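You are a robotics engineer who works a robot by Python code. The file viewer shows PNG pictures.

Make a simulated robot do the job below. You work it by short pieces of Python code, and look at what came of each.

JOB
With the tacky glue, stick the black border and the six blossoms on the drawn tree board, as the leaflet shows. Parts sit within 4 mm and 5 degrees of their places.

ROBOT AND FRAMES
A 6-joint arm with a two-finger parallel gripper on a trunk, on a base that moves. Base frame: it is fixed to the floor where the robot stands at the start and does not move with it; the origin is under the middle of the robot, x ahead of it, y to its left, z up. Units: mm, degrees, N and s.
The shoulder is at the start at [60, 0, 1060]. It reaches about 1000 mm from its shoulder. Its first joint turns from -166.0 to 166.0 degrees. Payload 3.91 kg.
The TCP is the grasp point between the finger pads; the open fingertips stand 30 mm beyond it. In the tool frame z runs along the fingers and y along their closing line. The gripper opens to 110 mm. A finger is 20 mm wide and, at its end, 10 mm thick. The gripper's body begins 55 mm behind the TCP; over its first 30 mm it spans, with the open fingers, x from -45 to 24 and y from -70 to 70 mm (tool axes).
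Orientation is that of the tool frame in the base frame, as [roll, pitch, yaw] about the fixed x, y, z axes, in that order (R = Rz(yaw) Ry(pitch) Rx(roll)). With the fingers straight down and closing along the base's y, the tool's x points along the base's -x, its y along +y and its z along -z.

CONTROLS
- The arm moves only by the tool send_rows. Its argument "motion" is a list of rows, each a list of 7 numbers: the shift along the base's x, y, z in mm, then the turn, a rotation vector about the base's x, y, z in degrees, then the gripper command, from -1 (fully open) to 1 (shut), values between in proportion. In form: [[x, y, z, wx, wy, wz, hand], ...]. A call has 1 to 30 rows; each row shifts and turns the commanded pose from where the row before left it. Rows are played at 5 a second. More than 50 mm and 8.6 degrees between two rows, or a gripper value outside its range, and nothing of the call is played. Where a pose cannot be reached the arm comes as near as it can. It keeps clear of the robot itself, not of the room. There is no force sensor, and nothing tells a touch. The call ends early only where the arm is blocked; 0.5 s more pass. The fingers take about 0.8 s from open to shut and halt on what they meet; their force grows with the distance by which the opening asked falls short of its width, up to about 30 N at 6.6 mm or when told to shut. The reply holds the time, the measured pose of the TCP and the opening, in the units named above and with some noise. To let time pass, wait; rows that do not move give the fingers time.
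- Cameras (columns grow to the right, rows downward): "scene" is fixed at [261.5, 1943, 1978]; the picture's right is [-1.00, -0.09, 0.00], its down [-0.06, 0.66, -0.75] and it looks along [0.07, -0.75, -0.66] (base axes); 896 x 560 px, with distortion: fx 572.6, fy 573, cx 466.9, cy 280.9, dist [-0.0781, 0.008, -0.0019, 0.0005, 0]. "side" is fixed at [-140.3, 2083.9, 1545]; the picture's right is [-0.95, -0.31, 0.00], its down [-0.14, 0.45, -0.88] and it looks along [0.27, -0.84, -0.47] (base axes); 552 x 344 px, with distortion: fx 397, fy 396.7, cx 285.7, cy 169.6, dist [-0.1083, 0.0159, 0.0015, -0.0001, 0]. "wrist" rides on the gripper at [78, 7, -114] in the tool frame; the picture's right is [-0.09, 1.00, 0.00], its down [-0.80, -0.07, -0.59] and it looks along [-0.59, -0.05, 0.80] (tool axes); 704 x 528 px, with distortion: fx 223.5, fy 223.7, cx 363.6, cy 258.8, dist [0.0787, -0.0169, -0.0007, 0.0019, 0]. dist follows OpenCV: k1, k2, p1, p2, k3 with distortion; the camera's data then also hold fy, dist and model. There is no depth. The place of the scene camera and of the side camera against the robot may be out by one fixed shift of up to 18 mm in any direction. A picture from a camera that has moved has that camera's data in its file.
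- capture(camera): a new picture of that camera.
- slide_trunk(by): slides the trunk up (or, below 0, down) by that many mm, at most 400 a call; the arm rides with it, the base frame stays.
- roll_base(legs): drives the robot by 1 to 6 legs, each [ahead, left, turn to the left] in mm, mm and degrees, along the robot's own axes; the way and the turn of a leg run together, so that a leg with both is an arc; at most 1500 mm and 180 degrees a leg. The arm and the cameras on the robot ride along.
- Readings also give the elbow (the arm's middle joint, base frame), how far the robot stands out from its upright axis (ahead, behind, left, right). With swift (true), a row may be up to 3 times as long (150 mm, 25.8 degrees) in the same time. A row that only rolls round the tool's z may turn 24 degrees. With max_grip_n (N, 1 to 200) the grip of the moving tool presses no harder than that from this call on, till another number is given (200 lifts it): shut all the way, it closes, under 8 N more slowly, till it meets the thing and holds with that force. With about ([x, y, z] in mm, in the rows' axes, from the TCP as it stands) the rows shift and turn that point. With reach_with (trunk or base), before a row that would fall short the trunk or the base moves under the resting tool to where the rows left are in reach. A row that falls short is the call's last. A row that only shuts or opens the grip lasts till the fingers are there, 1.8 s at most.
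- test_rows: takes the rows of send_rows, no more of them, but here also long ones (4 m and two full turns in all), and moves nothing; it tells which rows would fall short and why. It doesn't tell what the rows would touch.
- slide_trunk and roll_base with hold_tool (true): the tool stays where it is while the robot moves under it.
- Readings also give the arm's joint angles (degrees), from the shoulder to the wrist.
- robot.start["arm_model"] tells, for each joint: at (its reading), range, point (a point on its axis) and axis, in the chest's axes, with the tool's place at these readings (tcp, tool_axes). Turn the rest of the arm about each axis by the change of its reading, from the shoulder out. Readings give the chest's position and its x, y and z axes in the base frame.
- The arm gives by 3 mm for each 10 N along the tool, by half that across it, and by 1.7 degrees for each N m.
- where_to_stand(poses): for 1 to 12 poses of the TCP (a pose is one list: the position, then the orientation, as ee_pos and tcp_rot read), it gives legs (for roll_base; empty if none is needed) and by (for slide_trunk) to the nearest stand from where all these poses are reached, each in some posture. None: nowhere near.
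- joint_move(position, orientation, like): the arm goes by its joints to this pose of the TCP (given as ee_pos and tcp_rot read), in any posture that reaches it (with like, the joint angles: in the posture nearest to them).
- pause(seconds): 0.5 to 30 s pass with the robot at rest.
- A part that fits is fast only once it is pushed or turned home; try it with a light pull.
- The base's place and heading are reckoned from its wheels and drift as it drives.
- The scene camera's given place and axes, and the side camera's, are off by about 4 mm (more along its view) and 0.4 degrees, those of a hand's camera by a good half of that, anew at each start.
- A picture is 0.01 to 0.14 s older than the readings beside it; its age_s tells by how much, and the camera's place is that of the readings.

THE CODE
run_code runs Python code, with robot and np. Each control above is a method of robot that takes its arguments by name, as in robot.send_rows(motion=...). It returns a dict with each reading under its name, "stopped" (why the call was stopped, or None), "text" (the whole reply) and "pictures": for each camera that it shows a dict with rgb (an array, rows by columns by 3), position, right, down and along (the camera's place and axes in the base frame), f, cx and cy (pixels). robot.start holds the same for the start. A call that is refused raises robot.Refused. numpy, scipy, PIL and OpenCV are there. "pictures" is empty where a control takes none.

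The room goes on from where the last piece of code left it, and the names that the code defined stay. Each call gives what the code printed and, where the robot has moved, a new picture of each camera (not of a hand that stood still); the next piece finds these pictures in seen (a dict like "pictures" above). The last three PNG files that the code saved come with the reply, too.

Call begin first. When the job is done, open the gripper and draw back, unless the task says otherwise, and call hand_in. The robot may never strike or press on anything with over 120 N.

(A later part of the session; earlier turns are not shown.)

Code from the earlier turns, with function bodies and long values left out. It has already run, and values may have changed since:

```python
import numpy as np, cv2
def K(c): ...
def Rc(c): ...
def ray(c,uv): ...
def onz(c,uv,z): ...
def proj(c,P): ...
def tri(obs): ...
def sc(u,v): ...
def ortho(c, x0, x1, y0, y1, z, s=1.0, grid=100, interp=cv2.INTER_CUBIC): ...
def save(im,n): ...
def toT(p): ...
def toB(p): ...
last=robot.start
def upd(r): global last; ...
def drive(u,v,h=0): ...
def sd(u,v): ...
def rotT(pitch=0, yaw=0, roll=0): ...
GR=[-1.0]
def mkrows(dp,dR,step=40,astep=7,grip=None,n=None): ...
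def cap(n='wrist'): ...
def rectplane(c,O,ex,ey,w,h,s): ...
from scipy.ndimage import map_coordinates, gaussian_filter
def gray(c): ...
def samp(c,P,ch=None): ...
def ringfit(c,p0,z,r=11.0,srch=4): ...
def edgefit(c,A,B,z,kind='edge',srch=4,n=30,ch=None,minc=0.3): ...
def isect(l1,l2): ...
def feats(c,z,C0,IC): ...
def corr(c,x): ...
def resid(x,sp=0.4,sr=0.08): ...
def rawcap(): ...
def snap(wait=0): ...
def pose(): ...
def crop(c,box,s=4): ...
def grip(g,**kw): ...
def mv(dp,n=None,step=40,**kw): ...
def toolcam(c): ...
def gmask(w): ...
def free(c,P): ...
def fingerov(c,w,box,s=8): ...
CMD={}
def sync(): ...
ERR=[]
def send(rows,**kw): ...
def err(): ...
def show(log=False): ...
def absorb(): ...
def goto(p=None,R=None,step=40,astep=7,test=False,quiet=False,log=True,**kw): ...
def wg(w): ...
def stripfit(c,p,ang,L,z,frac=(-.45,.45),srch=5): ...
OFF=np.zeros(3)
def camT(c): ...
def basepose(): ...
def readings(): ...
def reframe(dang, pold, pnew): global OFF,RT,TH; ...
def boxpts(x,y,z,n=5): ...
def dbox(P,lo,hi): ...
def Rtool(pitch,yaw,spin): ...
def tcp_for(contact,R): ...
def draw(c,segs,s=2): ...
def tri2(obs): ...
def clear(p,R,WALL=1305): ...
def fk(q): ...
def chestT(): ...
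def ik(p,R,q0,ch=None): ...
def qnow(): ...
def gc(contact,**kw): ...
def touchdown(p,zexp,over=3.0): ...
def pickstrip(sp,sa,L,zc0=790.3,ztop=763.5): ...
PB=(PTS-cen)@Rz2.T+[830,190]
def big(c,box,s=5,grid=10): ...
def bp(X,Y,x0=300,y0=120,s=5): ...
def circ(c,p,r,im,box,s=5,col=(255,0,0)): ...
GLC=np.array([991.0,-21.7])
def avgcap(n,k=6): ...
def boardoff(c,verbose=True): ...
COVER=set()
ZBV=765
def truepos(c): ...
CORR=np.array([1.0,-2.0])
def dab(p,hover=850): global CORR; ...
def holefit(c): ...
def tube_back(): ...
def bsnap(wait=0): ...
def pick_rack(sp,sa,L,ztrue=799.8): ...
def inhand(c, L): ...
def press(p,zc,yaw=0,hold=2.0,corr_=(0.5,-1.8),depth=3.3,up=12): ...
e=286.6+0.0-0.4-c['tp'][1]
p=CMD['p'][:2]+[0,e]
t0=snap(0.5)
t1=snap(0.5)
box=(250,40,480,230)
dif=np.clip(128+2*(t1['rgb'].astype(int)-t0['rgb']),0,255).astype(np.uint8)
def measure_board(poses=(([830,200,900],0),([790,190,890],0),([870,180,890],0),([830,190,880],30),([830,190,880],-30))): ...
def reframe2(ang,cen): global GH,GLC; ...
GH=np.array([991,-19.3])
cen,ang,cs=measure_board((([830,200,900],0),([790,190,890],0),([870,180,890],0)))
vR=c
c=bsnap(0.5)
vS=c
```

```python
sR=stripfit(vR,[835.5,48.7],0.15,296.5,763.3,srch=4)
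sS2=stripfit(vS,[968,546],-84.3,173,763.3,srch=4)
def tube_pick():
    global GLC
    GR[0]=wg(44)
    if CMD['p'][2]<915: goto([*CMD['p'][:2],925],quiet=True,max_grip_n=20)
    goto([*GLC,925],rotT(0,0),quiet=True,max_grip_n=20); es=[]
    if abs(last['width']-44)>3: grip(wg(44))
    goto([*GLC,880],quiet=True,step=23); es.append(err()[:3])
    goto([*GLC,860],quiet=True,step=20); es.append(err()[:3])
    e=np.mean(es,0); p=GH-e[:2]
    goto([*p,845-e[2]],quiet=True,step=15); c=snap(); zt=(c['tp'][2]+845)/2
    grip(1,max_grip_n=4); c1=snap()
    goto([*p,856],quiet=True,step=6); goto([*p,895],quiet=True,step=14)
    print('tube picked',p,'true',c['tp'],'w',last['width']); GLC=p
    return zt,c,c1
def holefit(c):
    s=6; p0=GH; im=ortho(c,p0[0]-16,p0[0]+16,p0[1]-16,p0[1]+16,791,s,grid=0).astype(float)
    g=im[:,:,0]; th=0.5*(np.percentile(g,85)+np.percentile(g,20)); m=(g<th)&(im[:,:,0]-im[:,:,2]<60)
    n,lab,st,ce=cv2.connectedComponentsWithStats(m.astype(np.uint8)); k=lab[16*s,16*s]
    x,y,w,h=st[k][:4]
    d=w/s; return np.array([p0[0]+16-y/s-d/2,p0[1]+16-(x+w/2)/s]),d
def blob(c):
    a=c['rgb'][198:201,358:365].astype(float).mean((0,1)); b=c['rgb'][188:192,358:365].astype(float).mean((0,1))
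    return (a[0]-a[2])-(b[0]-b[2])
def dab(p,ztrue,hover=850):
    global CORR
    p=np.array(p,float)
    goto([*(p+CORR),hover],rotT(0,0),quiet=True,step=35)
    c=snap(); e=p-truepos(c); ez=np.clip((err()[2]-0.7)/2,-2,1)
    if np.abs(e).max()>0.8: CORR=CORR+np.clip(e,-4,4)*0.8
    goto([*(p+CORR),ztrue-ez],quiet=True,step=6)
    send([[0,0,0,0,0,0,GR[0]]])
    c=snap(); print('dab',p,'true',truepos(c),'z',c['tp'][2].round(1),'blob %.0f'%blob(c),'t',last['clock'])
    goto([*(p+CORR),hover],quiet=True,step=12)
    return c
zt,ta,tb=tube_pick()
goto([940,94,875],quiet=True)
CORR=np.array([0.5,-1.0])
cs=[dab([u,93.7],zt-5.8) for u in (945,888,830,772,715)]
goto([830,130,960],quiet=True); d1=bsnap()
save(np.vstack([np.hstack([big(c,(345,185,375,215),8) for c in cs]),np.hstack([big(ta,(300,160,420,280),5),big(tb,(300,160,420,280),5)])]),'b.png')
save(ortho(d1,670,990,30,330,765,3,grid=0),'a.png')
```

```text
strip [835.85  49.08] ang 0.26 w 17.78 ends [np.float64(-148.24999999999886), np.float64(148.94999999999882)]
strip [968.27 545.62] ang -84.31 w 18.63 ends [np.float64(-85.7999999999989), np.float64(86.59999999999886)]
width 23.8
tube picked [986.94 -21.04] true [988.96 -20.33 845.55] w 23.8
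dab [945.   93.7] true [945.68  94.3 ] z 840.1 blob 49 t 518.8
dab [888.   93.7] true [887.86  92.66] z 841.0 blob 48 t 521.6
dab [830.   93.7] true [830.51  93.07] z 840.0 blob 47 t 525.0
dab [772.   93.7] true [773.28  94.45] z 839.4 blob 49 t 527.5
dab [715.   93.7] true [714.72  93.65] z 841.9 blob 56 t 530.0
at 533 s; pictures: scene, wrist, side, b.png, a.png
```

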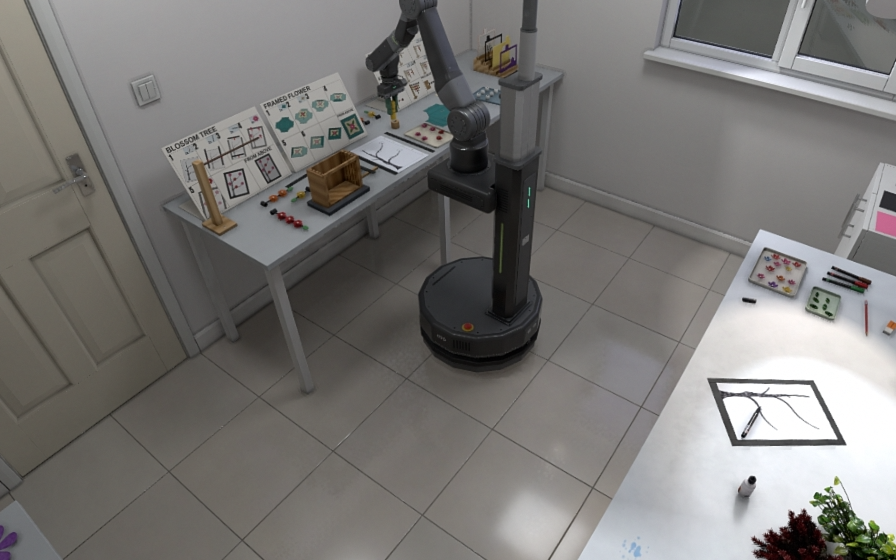

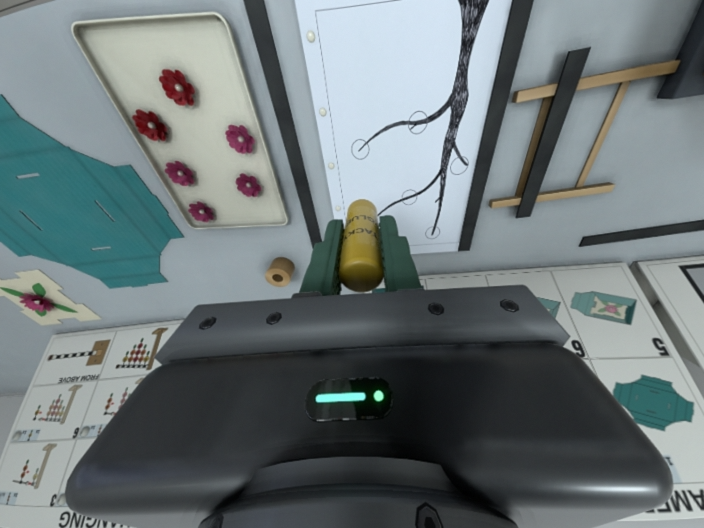

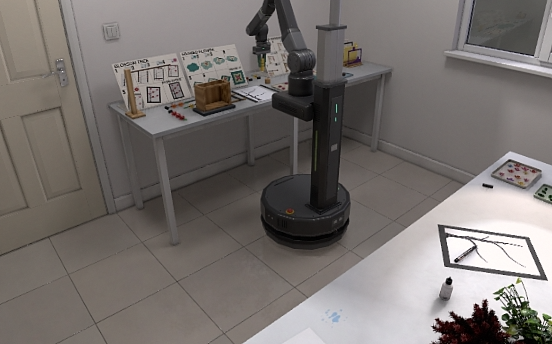

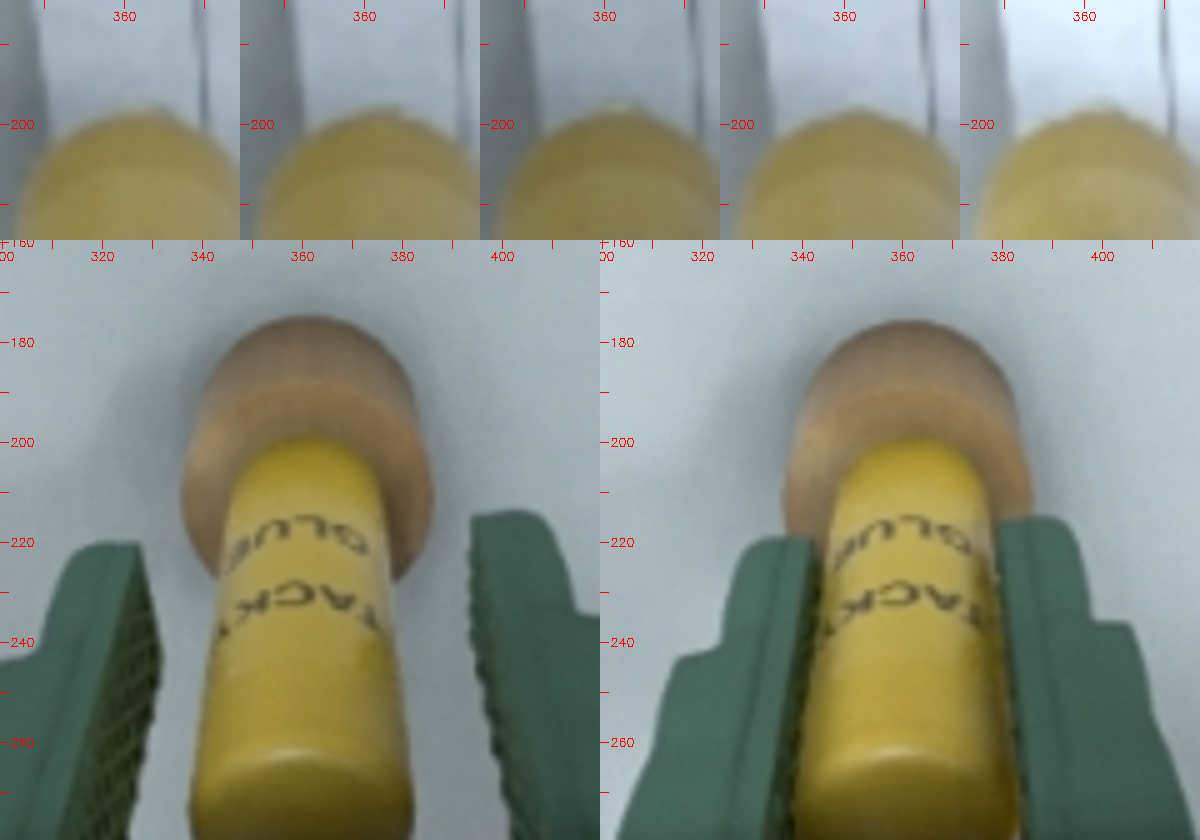

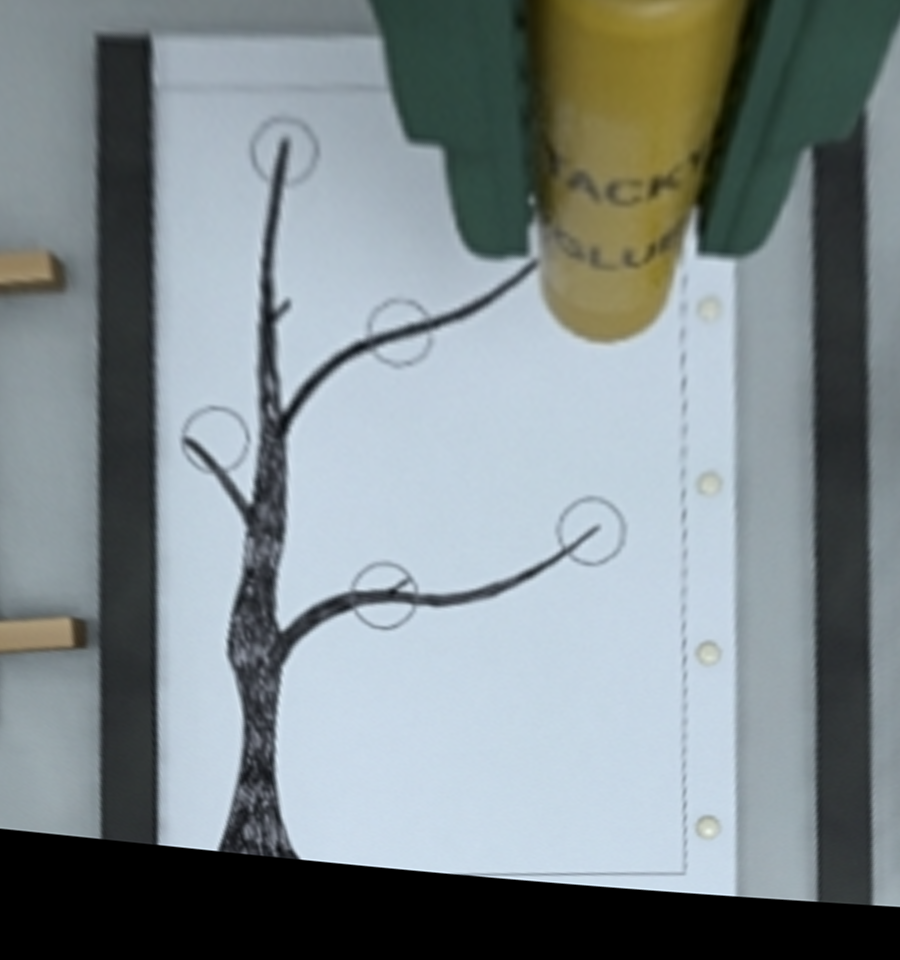

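```python
def tube_back(toff):
    goto([*GLC,897],rotT(0,0),quiet=True,step=40)
    c=snap(); h,d=holefit(c); e=h-c['tp'][:2]-toff; print('hole',h,d,'off',e)
    assert 14<d<20 and np.abs(e).max()<6
    p=CMD['p'][:2]+e
    goto([*p,866],quiet=True,step=16); goto([*p,848],quiet=True,step=7); e1=err(); goto([*p,845.6],quiet=True); e2=err(); print(e1[:3],e2[:3])
    c1=snap()
    grip(wg(44),max_grip_n=12)
    goto([*p,925],quiet=True,step=30)
    return c,c1,snap()
def pick_table(sp,sa,L,useboard=True,corr0=(0,-1.2)):
    GR[0]=wg(31); sn=bsnap if useboard else snap
    p=np.array(sp)+corr0
    goto([*p,845],rotT(0,sa),quiet=True,step=35)
    goto([*p,806],quiet=True,step=20); e0=err()[2]
    c=sn(); s2,a2=stripfit(c,sp,sa,L,763.3,frac=(-.35,.35) if L>200 else (-.45,.45),srch=4)
    t=np.array([np.cos(np.radians(a2)),np.sin(np.radians(a2))]); 
    if L>200: s2=s2-t*((s2-sp)@t)
    p=p+s2-c['tp'][:2]
    goto([*p,797],rotT(0,a2),quiet=True,step=9); e1=err()[2]
    z=789.6-(e0+e1)/2; goto([*p,z],quiet=True,step=4); print('ez',e0,e1,err()[:3])
    grip(1,max_grip_n=12)
    c=sn(); off=(s2-c['tp'][:2])@t; print('true tcp',c['tp'],'strip centre',s2,'along offset',off)
    goto([*p,z+8],quiet=True,step=8); goto([*p,830],quiet=True,step=16)
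    return off,c
cs=tube_back(np.array([-1.4,0.5]))
goto([900,49,925],quiet=True)
offR,c0=pick_table(sR[0],sR[1],296.5)
goto([830-offR,92,815],rotT(0,0),quiet=True,step=30)
goto([830-offR,92,801],quiet=True,step=7)
c=bsnap(0.5); print(c['tp'],c['d'],err()); sh=inhand(c,297)
save(np.hstack([big(q,(320,130,400,300)) for q in cs]),'b.png')
save(np.hstack([crop(c0,(280,0,440,300),3),crop(c,(280,0,440,300),3)]),'a.png'); print(last['clock'])
```

```text
hole [985.93 -19.82] 18.166666666666668 off [0.14 0.35]
[ 0.82  0.83 -0.79] [0.72 1.51 0.63]
width 43.9
strip [835.85  49.1 ] ang 0.30 w 17.95 ends [None, None]
ez -0.6521399210691925 -0.26413431150081124 [1.81 3.07 1.16]
width 17.3
true tcp [836.98  50.18 789.58] strip centre [835.85  49.1 ] along offset -1.1407499695002536
[834.65  94.82 801.88] [-0.84 -0.62] [3.58 2.36 1.39 0.04 0.13 0.06]
strip [834.64  95.28] ang 0.20 w 18.12 ends [None, None]
548.9
at 549 s; pictures: scene, wrist, side, b.png, a.png
```

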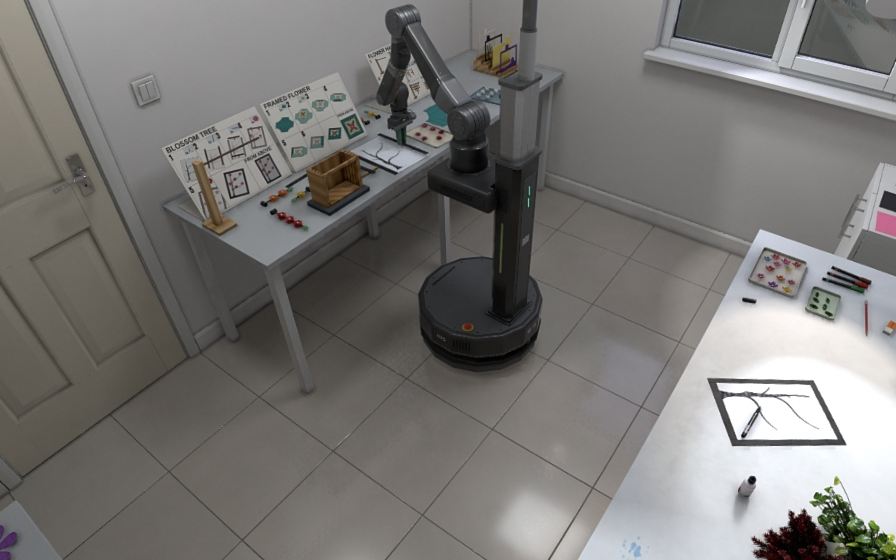

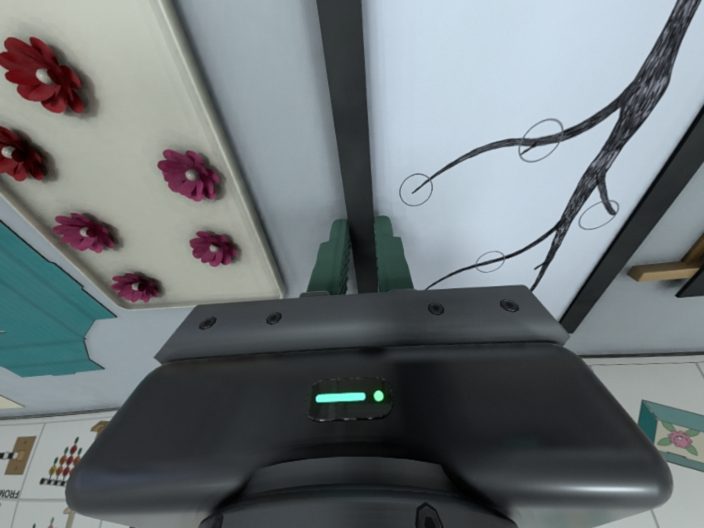

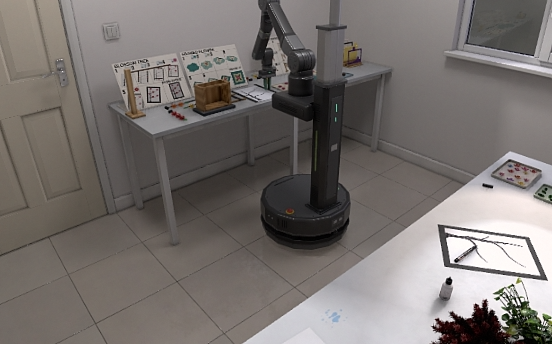

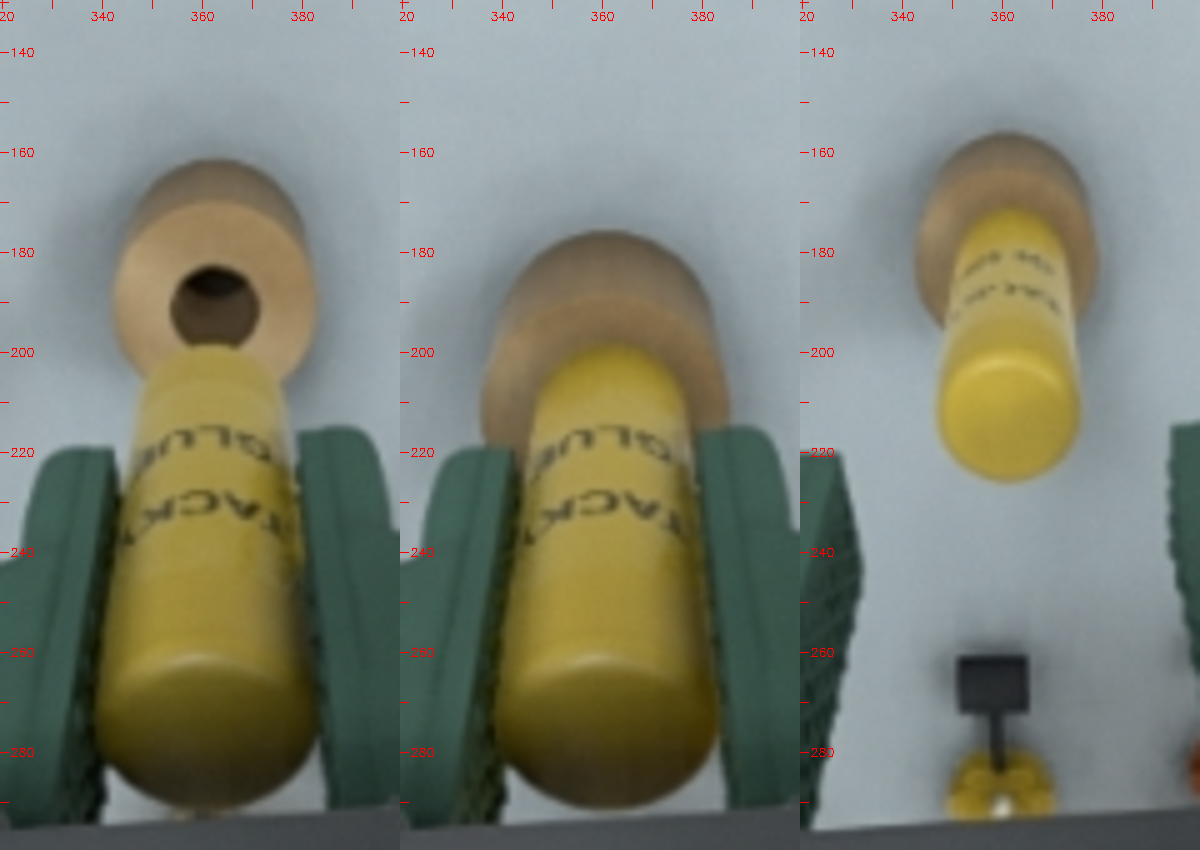

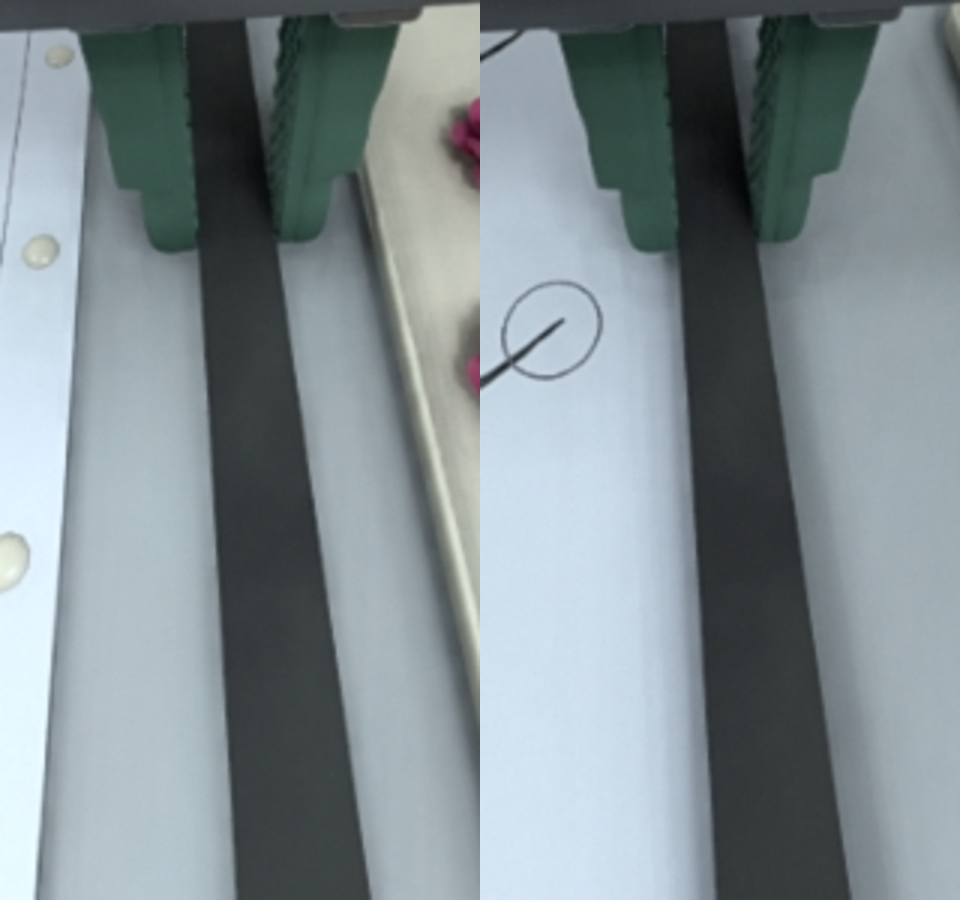

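```python
def yawnow(): R=CMD['R']; return np.degrees(np.arctan2(-R[0,1],R[1,1]))
def place_strip(meas,target,tang,tol=0.55,zc=793.6):
    # meas(c) -> centre, angle of the held strip
    c=bsnap(); s,a=meas(c)
    for it in range(5):
        e=np.array(target)-s; ea=(tang-a+90)%180-90
        if it>0 and np.abs(e).max()<tol and abs(ea)<0.3: break
        p=CMD['p'][:2]+e*(1 if it==0 else 0.85); yw=yawnow()+(ea if abs(ea)>0.15 else 0)
        zt=zc+4.5-np.clip(err()[2],-2,2)*0.7
        rows=mkrows(np.r_[p,zt+5]-CMD['p'],rotT(0,yw)@CMD['R'].T,n=1)+mkrows(np.array([0,0,-5.]),np.eye(3),n=2)
        send(rows); c=bsnap(); s,a=meas(c); print(' it',it,'centre',s,'ang %.2f'%a,'z %.1f'%c['tp'][2])
    p=CMD['p'][:2]; ez=np.clip(err()[2],-2,2)*0.7
    goto([*p,zc-2.2-ez],quiet=True,step=2.5)
    c=bsnap(1.5); s,a=meas(c); print('down',s,a,c['tp'],err()[:3],'t',last['clock'])
    goto([*p,zc-0.6-ez],quiet=True)
    grip(wg(28))
    goto([*p,815],quiet=True,step=12)
    return c
def measR(c):
    s,a=inhand(c,297); return np.array([c['tp'][0]+offR,s[1]]),a
c=place_strip(measR,[829.8,92.6],0.1)
GR[0]=1; goto([830,92,830],quiet=True,max_grip_n=20); grip(1)
for u in (830,945,888,772,715): press([u,92.7],795.4,hold=1.5,corr_=(-0.5,-2))
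goto([800,150,900],quiet=True); GR[0]=-1
goto([795,190,970],quiet=True); c=bsnap(0.5);  stripfit(c,[830,287],0,297,766.5,srch=4); stripfit(c,[830,93],0,297,766.5,srch=4); print(c['d'])
save(ortho(c,660,1000,60,340,766,3,grid=0),'a.png'); print(last['clock'])
```

```text
strip [834.67  95.3 ] ang 0.21 w 18.12 ends [None, None]
strip [829.96  92.95] ang 0.18 w 18.60 ends [None, None]
 it 0 centre [828.82  92.95] ang 0.18 z 798.3
strip [830.18  92.21] ang 0.24 w 17.95 ends [None, None]
 it 1 centre [829.04  92.21] ang 0.24 z 797.8
strip [830.36  93.18] ang 0.09 w 18.62 ends [None, None]
 it 2 centre [829.22  93.18] ang 0.09 z 798.3
strip [829.53  91.19] ang 0.21 w 18.08 ends [None, None]
 it 3 centre [828.39  91.19] ang 0.21 z 799.1
strip [831.71  93.33] ang 0.12 w 18.33 ends [None, None]
 it 4 centre [830.57  93.33] ang 0.12 z 797.7
strip [832.67  94.07] ang 0.15 w 18.09 ends [None, None]
down [831.53  94.07] 0.15164804322399025 [832.67  93.57 792.72] [1.88 2.8  1.48] t 556.1
width 28.5
width 0.1
press [830, 92.7] free err 0.2 -0.3 true z 795.9 err [2.12 3.08 3.7 ] t 563.3
press [945, 92.7] free err 2.2 0.5 true z 795.2 err [1.52 2.65 4.43] t 568.2
press [888, 92.7] free err -1.1 0.1 true z 795.5 err [4.08 2.4  2.93] t 572.7
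press [772, 92.7] free err 2.3 2.1 true z 795.1 err [3.49 2.19 5.22] t 577.7
press [715, 92.7] free err 1.1 0.6 true z 796.3 err [2.87 2.88 5.02] t 582.2
strip [828.8  287.39] ang 0.09 w 18.53 ends [np.float64(-149.89999999999878), np.float64(147.49999999999892)]
strip [831.5   93.78] ang 0.06 w 18.50 ends [np.float64(-147.49999999999892), np.float64(150.49999999999875)]
[-0.8   0.81]
587.2
at 587 s; pictures: scene, wrist, side, a.png
```

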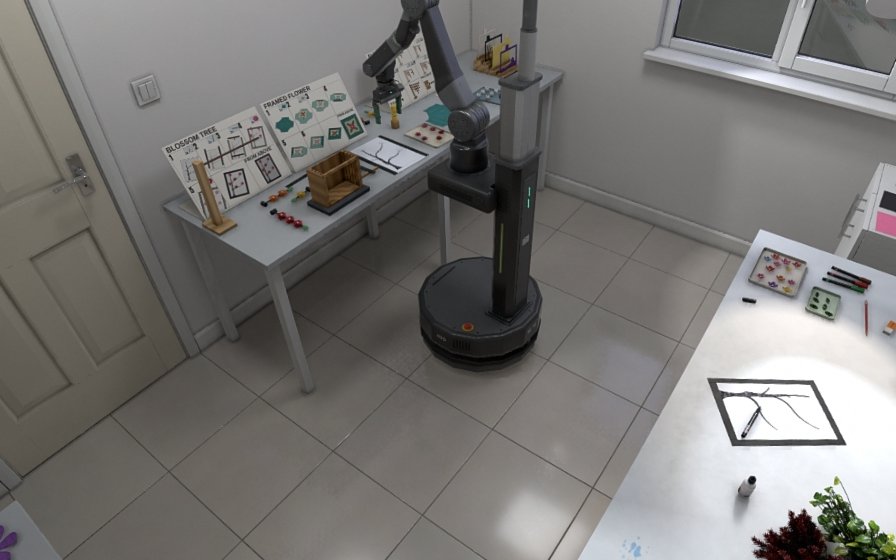

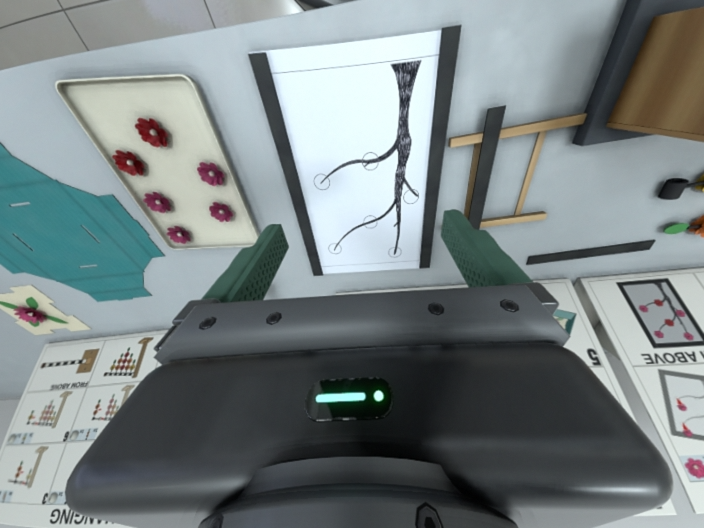

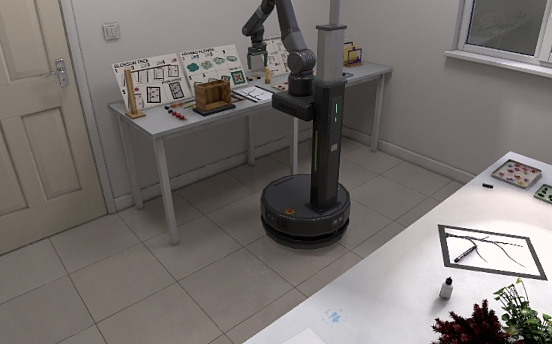

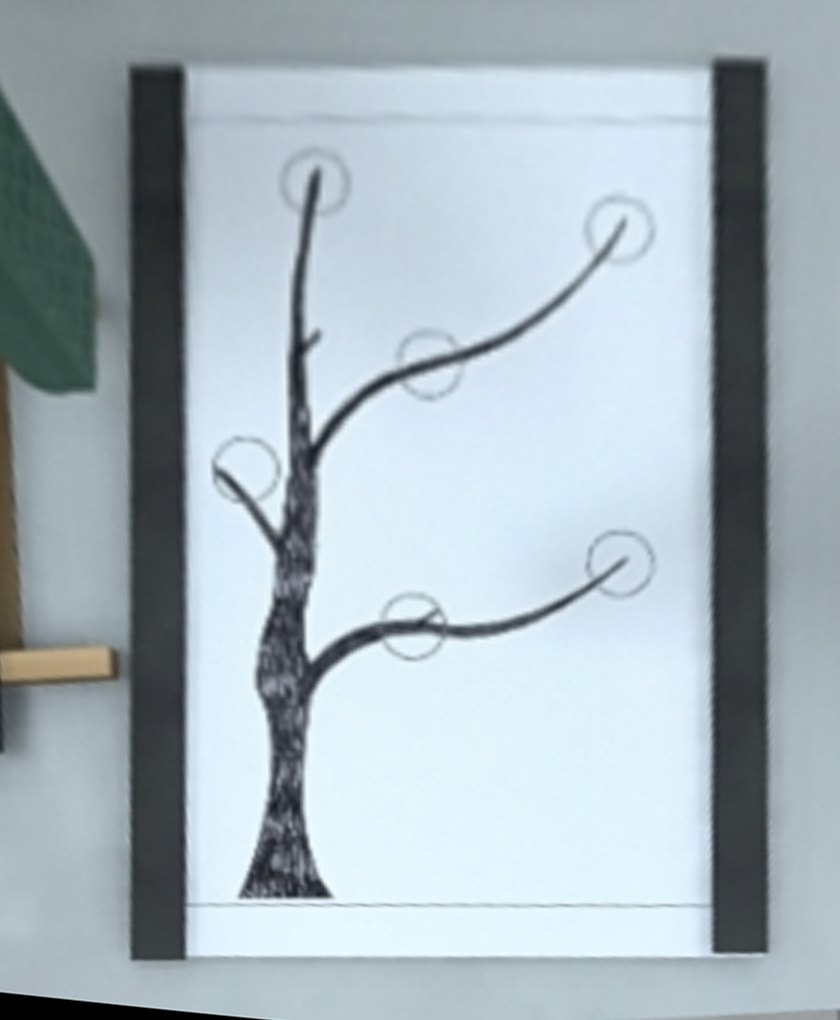

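```python
goto([830,190,1010],quiet=True)
upd(robot.slide_trunk(by=-70)); sync()
for q in ([830,190,920],[900,190,880],[760,190,880],[900,100,900]): goto(q,rotT(0,0))
absorb()
cen,ang,cs=measure_board((([830,200,900],0),([790,190,890],0),([870,180,890],0)))
zt,ta,tb=tube_pick()
toff=GH-ta['tp'][:2]; print('toff',toff)
goto([968,135,875],quiet=True)
CORR=np.array([0.,0.])
cs=[dab([969.7-toff[0]*0.6,v],zt-5.8) for v in (135,190,245)]
goto([990,170,880],quiet=True); d1=bsnap()
save(np.hstack([big(ta,(300,160,420,280),5),big(tb,(300,160,420,280),5)]),'b.png')
save(ortho(d1,880,1000,70,310,765,5,grid=0),'a.png')
```

```text
t 589.9 cmd [830. 190. 920.] yaw -0.0 err [-1.37  0.47  0.39  0.18 -0.12  0.02] w 109.6 J [-4.8, 33.4, 0.0, 92.6, 0.3, 53.8, 6.1]
t 591.0 cmd [900. 190. 880.] yaw -0.0 err [-0.59  2.1  -0.66  0.18  0.04  0.04] w 109.6 J [-4.1, 44.2, 0.0, 81.2, 0.3, 54.4, 5.3]
t 592.8 cmd [760. 190. 880.] yaw -0.0 err [ 1.81 -0.14  1.7   0.17 -0.13  0.11] w 109.6 J [-5.8, 31.5, 0.0, 105.8, 0.3, 42.5, 7.0]
t 594.4 cmd [900. 100. 900.] yaw -0.0 err [ 1.65  1.83  1.19  0.27 -0.05  0.08] w 109.6 J [5.6, 43.6, 0.0, 78.0, 0.3, 58.3, -4.4]
absorb [ 0.37  1.06  0.66  0.2  -0.07  0.06] 4
board centre [829.89 191.37] ang -0.1078673225573543 16
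width 23.4
tube picked [988.65 -20.31] true [987.95 -22.24 844.56] w 23.4
toff [0.23 2.67]
dab [969.56 135.  ] true [968.32 133.67] z 838.6 blob 32 t 612.2
dab [969.56 190.  ] true [968.46 189.19] z 839.6 blob 30 t 614.8
dab [969.56 245.  ] true [969.75 245.  ] z 839.5 blob 37 t 617.3
at 619 s; pictures: scene, wrist, side, b.png, a.png
```

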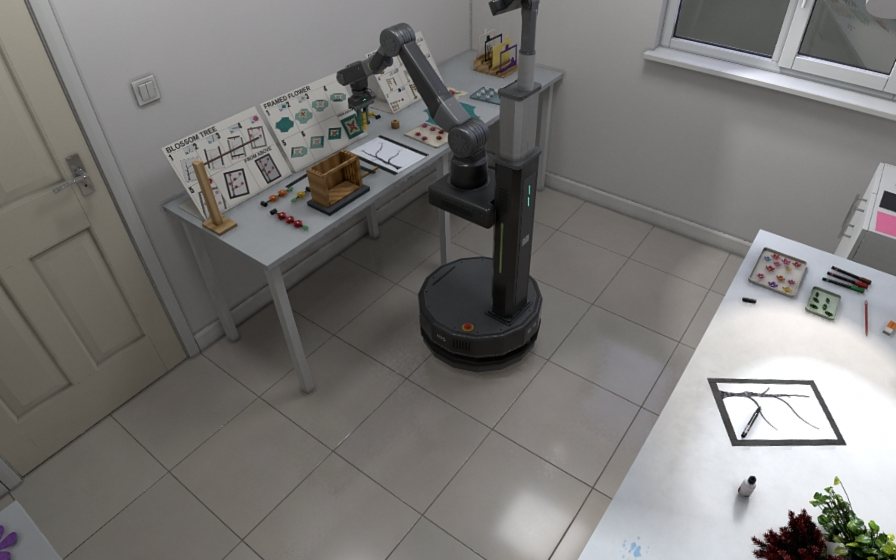

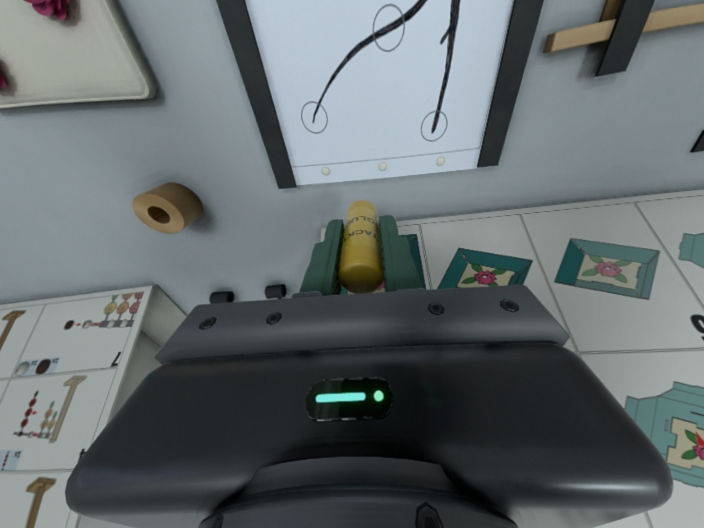

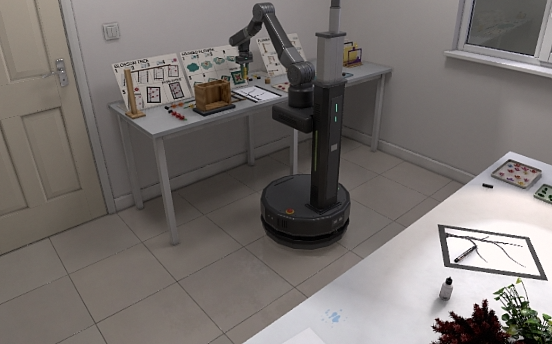

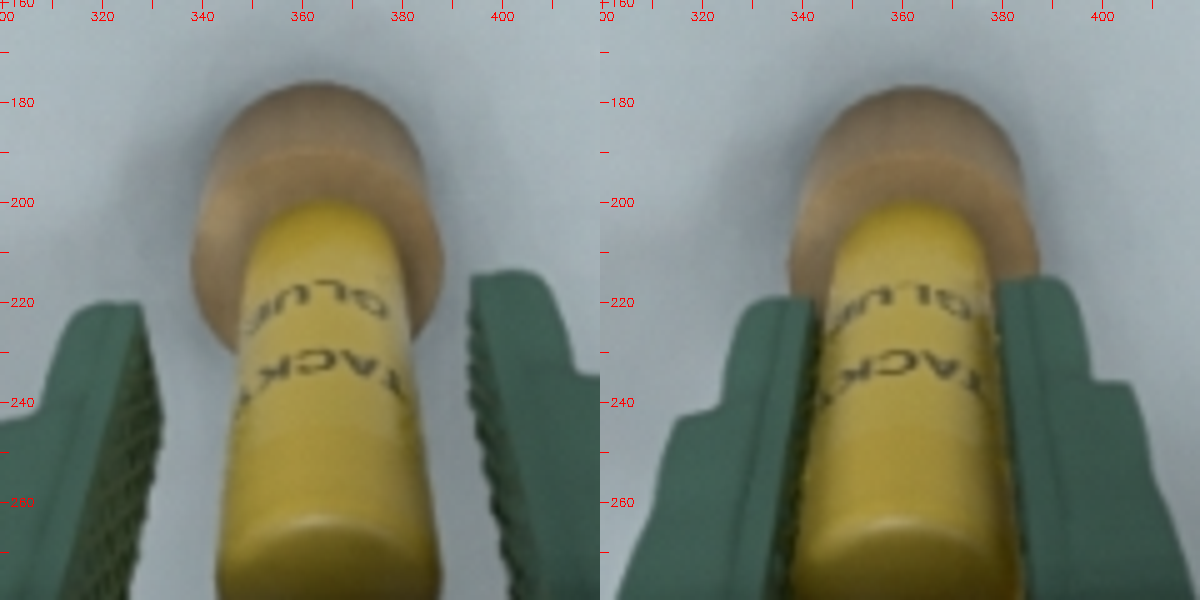

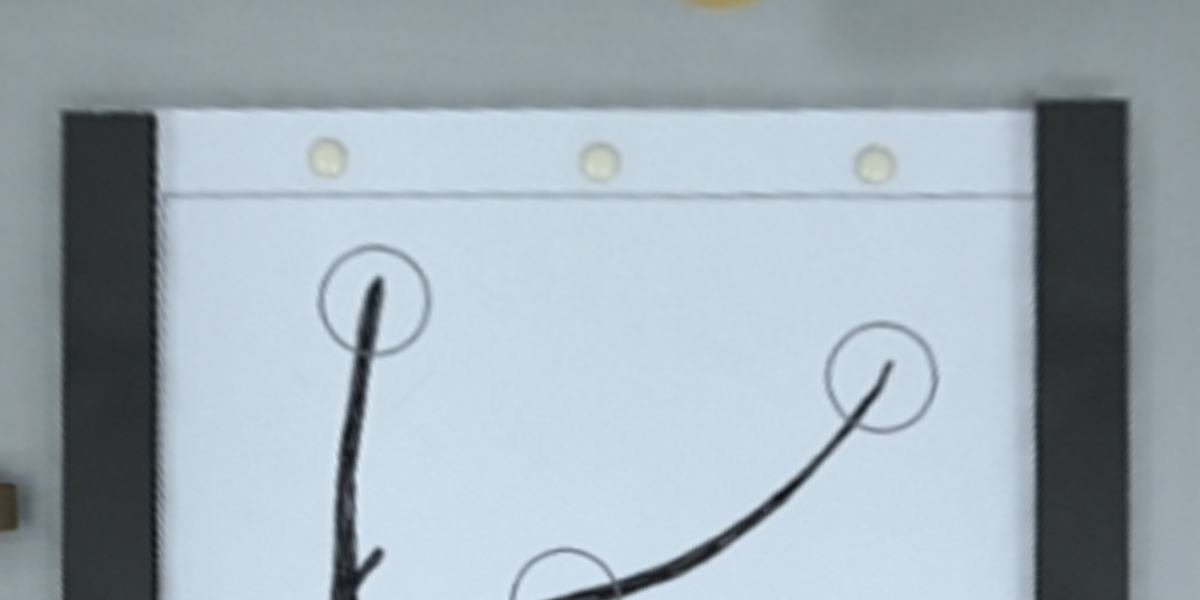

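```python
def inhand_short(c):
    tc=toolcam(c); tc['w']=c['w']; tc.pop('mask',None); tc['mask']=gmask(c['w'])
    s=np.arange(70,100,0.05); v=np.mean([samp(tc,np.c_[s,np.full(len(s),y),np.full(len(s),27.3)]) for y in (-5,-2.5,0,2.5,5)],0)
    g=np.gradient(gaussian_filter(v,8)); return s[np.argmax(g)]
def make_meas(xe,side):
    # side=+1: the camera end is at the left strip
    def meas(c):
        R=c['tR']; E=c['tp']+R@np.array([xe,0.45,27.3]); M=c['tp']+R@np.array([xe-86.6,0.45,27.3])
        vo=296.1 if side>0 else 84.8
        u0=min(max(E[0],700),960)
        l=edgefit(c,[u0-12,vo],[u0+12,vo],766.5,'up' if side>0 else 'down',srch=4,n=8)
        gap=side*(l[0][1]-E[1])-18
        a=np.degrees(np.arctan2(-R[1,0],-R[0,0]))
        print('   gap %.2f'%gap,'edge %.2f'%l[0][1],'centre',M[:2])
        return np.array([M[0],190-side*(gap-GAP)]),a
    return meas
GAP=1.15
cs=tube_back(np.array([-0.8,0.]))
goto([930,300,925],rotT(0,-45),quiet=True,astep=8)
goto([950,540,900],rotT(0,-84.3),quiet=True,astep=8)
off,c0=pick_table(sS2[0]+[0,1],sS2[1],173,useboard=False,corr0=(0,0))
goto([950,400,830],rotT(0,-90),quiet=True)
goto([965,160,815],quiet=True)
c1=snap(); xe=inhand_short(c1); print('xe',xe)
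meas=make_meas(xe,1)
goto([969.5,190+86.6-xe,803],quiet=True,step=15)
c=bsnap(); print(meas(c),c['d'])
save(np.hstack([big(q,(320,130,400,300)) for q in cs]),'b.png')
save(np.hstack([big(c1,(300,10,400,110),6),big(c,(300,10,400,110),6)]),'a.png'); print(last['clock'])
```

```text
hole [987.35 -19.07] 17.666666666666668 off [0.73 3.79]
[-0.61 -1.9   0.09] [ 0.14 -1.51 -0.53]
width 43.8
strip [972.01 544.99] ang -84.31 w 17.87 ends [np.float64(-84.49999999999898), None]
ez -1.4571381511888148 -0.8969470983236079 [-0.62  0.44 -0.64]
width 17.2
true tcp [971.69 547.49 790.94] strip centre [972.01 544.99] along offset 2.52005360952549
xe 86.54999999999906
Traceback (most recent call last):
  File "code74", line 27, in <module>
    c=bsnap(); print(meas(c),c['d'])
                     ~~~~^^^
  File "code74", line 12, in meas
    gap=side*(l[0][1]-E[1])-18
              ~^^^
TypeError: 'NoneType' object is not subscriptable
at 640 s; pictures: scene, wrist, side
```

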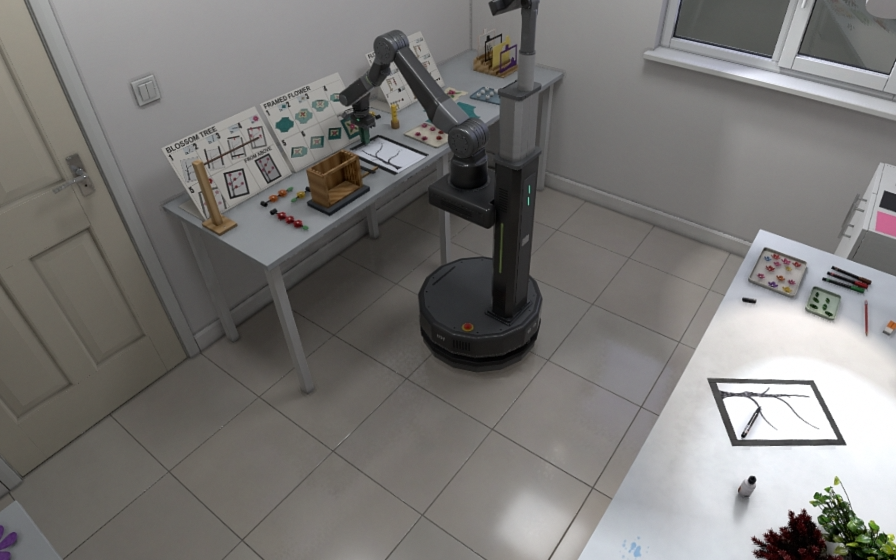

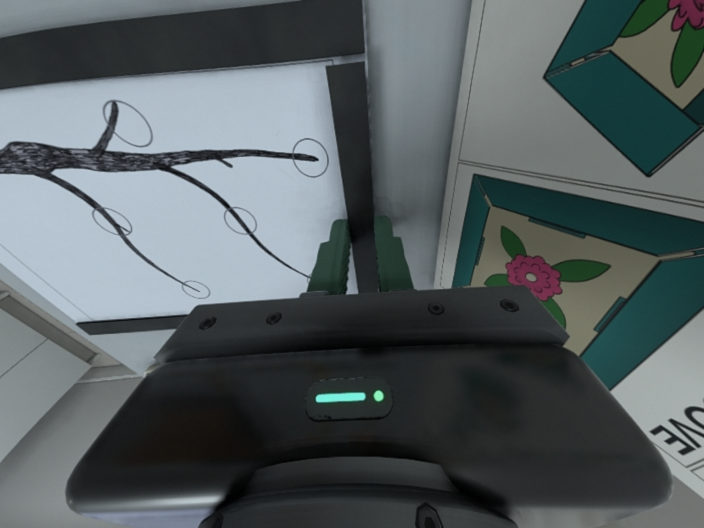

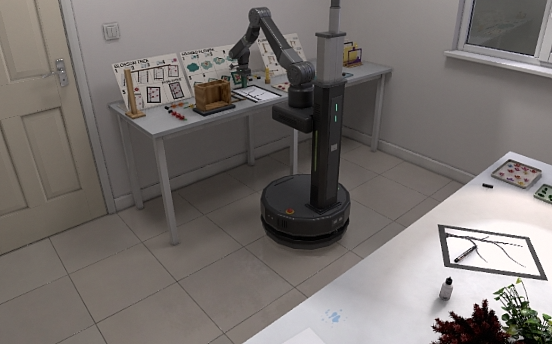

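```python
def make_meas(xe,side):
    def meas(c):
        R=c['tR']; E=c['tp']+R@np.array([xe,0.45,27.3]); M=c['tp']+R@np.array([xe-86.6,0.45,27.3])
        vo=278.1 if side>0 else 102.8
        u0=E[0]-24 if E[0]>830 else E[0]+24
        l=edgefit(c,[u0-9,vo],[u0+9,vo],765.5,'down' if side>0 else 'up',srch=4,n=8)
        gap=side*(l[0][1]-E[1])
        a=np.degrees(np.arctan2(-R[1,0],-R[0,0]))
        print('   gap %.2f'%gap,'edge %.2f'%l[0][1],'centre',M[:2],'z %.1f'%c['tp'][2])
        return np.array([M[0],190-side*(gap-GAP)]),a
    return meas
meas=make_meas(xe,1)
def servo(meas,target,tang,zt,tolu=1.0,tolv=0.4,n=5):
    c=bsnap(); s,a=meas(c)
    for it in range(n):
        e=np.array(target)-s; ea=(tang-a+90)%180-90
        if it>0 and abs(e[0])<tolu and abs(e[1])<tolv: break
        k=1 if it==0 else 0.7
        p=CMD['p'][:2]+e*k; yw=yawnow()+(ea if abs(ea)>0.3 else 0)
        z=CMD['p'][2]+(zt-c['tp'][2])*(1 if it==0 else 0.4)
        send(mkrows(np.r_[p,z+3]-CMD['p'],rotT(0,yw)@CMD['R'].T,n=1)+mkrows(np.array([0,0,-3.]),np.eye(3),n=1)); c=bsnap(); s,a=meas(c)
    return c
c=servo(meas,[969.6,190],-90,797.3)
save(big(c,(290,10,400,110),8),'a.png'); print(last['clock'])
```

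```text
gap 2.99 edge 277.98 centre [967.11 188.39] z 802.5
   gap 0.40 edge 277.40 centre [970.08 190.4 ] z 798.2
   gap 1.49 edge 277.66 centre [968.47 189.57] z 796.8
   gap 0.15 edge 276.75 centre [970.65 190.  ] z 797.2
   gap 2.15 edge 278.07 centre [970.14 189.32] z 797.8
   gap 0.28 edge 276.67 centre [969.51 189.79] z 796.0
643.8
at 644 s; pictures: scene, wrist, side, a.png
```

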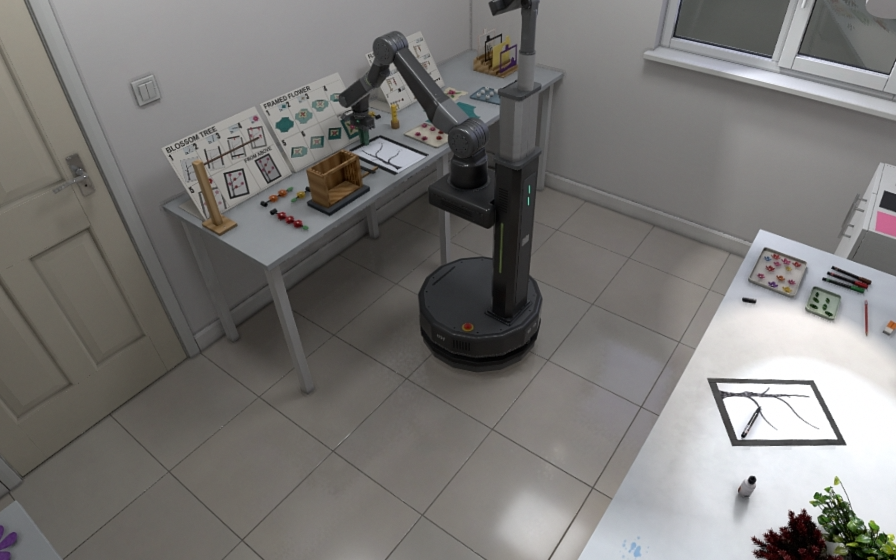

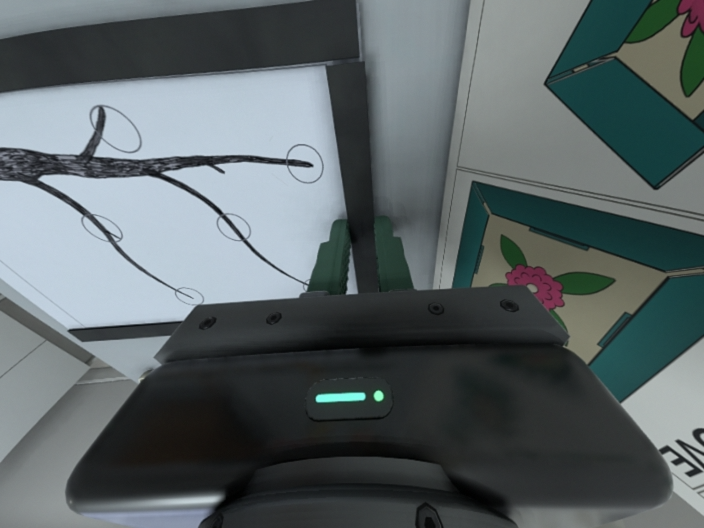

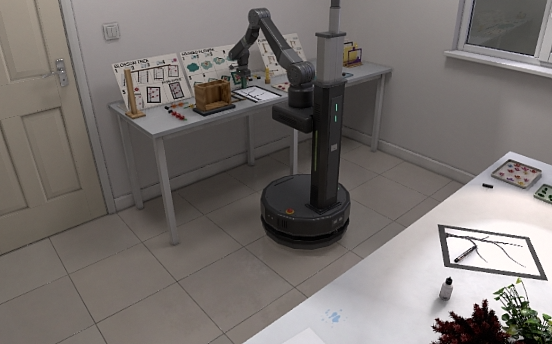

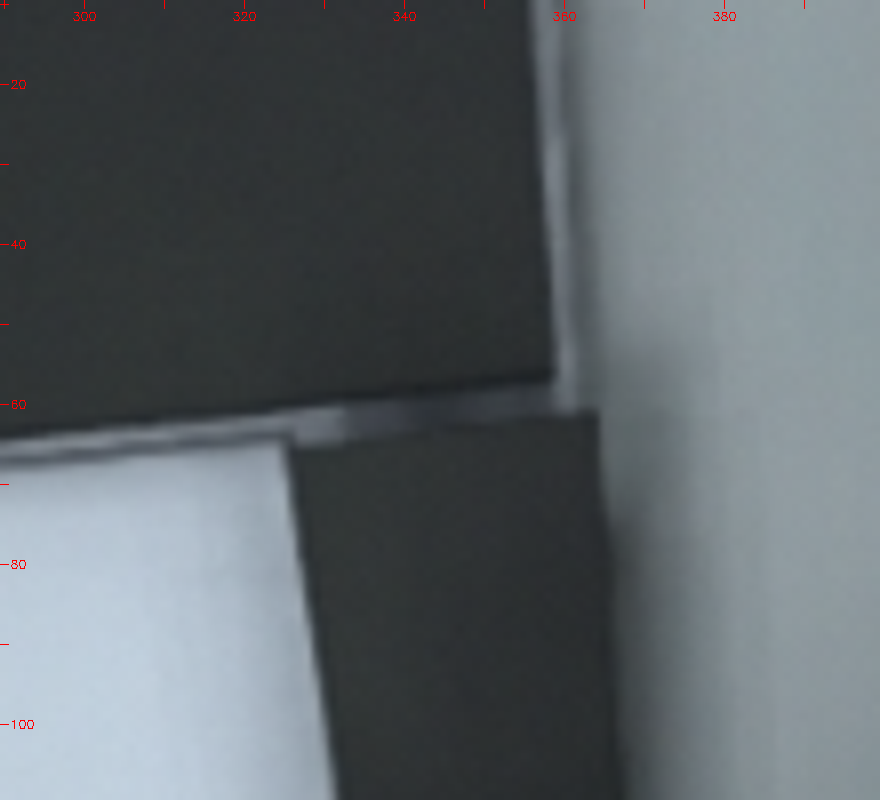

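```python
def gapnow(c,ys=(-8,-7,-6)):
    tc=toolcam(c); s=np.arange(xe-4,xe+9,0.05); v=np.mean([samp(tc,np.c_[s,np.full(len(s),y),np.full(len(s),27.3)]) for y in ys],0)
    dark=np.median(v[-50:]); pk=v.max()
    if pk<dark+8: return 0.0
    i=np.where(v>dark+0.5*(min(pk,dark+70)-dark))[0]; return s[i[-1]]-xe
print(gapnow(c))
def nudge(dv,dz):
    send(mkrows(np.array([0,dv,dz+1.5]),np.eye(3),n=1)+mkrows(np.array([0,0,-1.5]),np.eye(3),n=1)); c=bsnap(); g=gapnow(c); print('gap %.2f'%g,c['tp'],last['clock']); return c,g
g=gapnow(c)
for it in range(4):
    if abs(g-1.2)<0.45: break
    c,g=nudge((g-1.2)*0.6,0)
ca=c
p=CMD['p'][:2]; z0=CMD['p'][2]
goto([*p,z0-2],log=False); cb=bsnap(); print(gapnow(cb),cb['tp'])
goto([*p,z0-4.5],log=False); cc=bsnap(); print(gapnow(cc),cc['tp'])
save(np.hstack([big(q,(310,30,380,100),7) for q in (ca,cb,cc)]),'a.png')
```

```text
1.399999999999693
t 644.2 cmd [971.33 191.61 795.48] yaw -90.0 err [-0.64 -0.78 -0.8   0.02  0.13 -0.07] w 17.2 J [-3.4, 58.8, 0.0, 68.1, 0.0, 53.0, 94.9]
1.2999999999996987 [969.33 190.53 795.16]
t 644.8 cmd [971.33 191.61 792.98] yaw -90.0 err [-1.16 -0.57  0.84 -0.01  0.12 -0.12] w 17.2 J [-3.4, 59.1, 0.0, 67.9, 0.0, 52.9, 94.9]
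1.3499999999996959 [970.01 190.47 793.84]
at 645 s; pictures: scene, wrist, side, a.png
```

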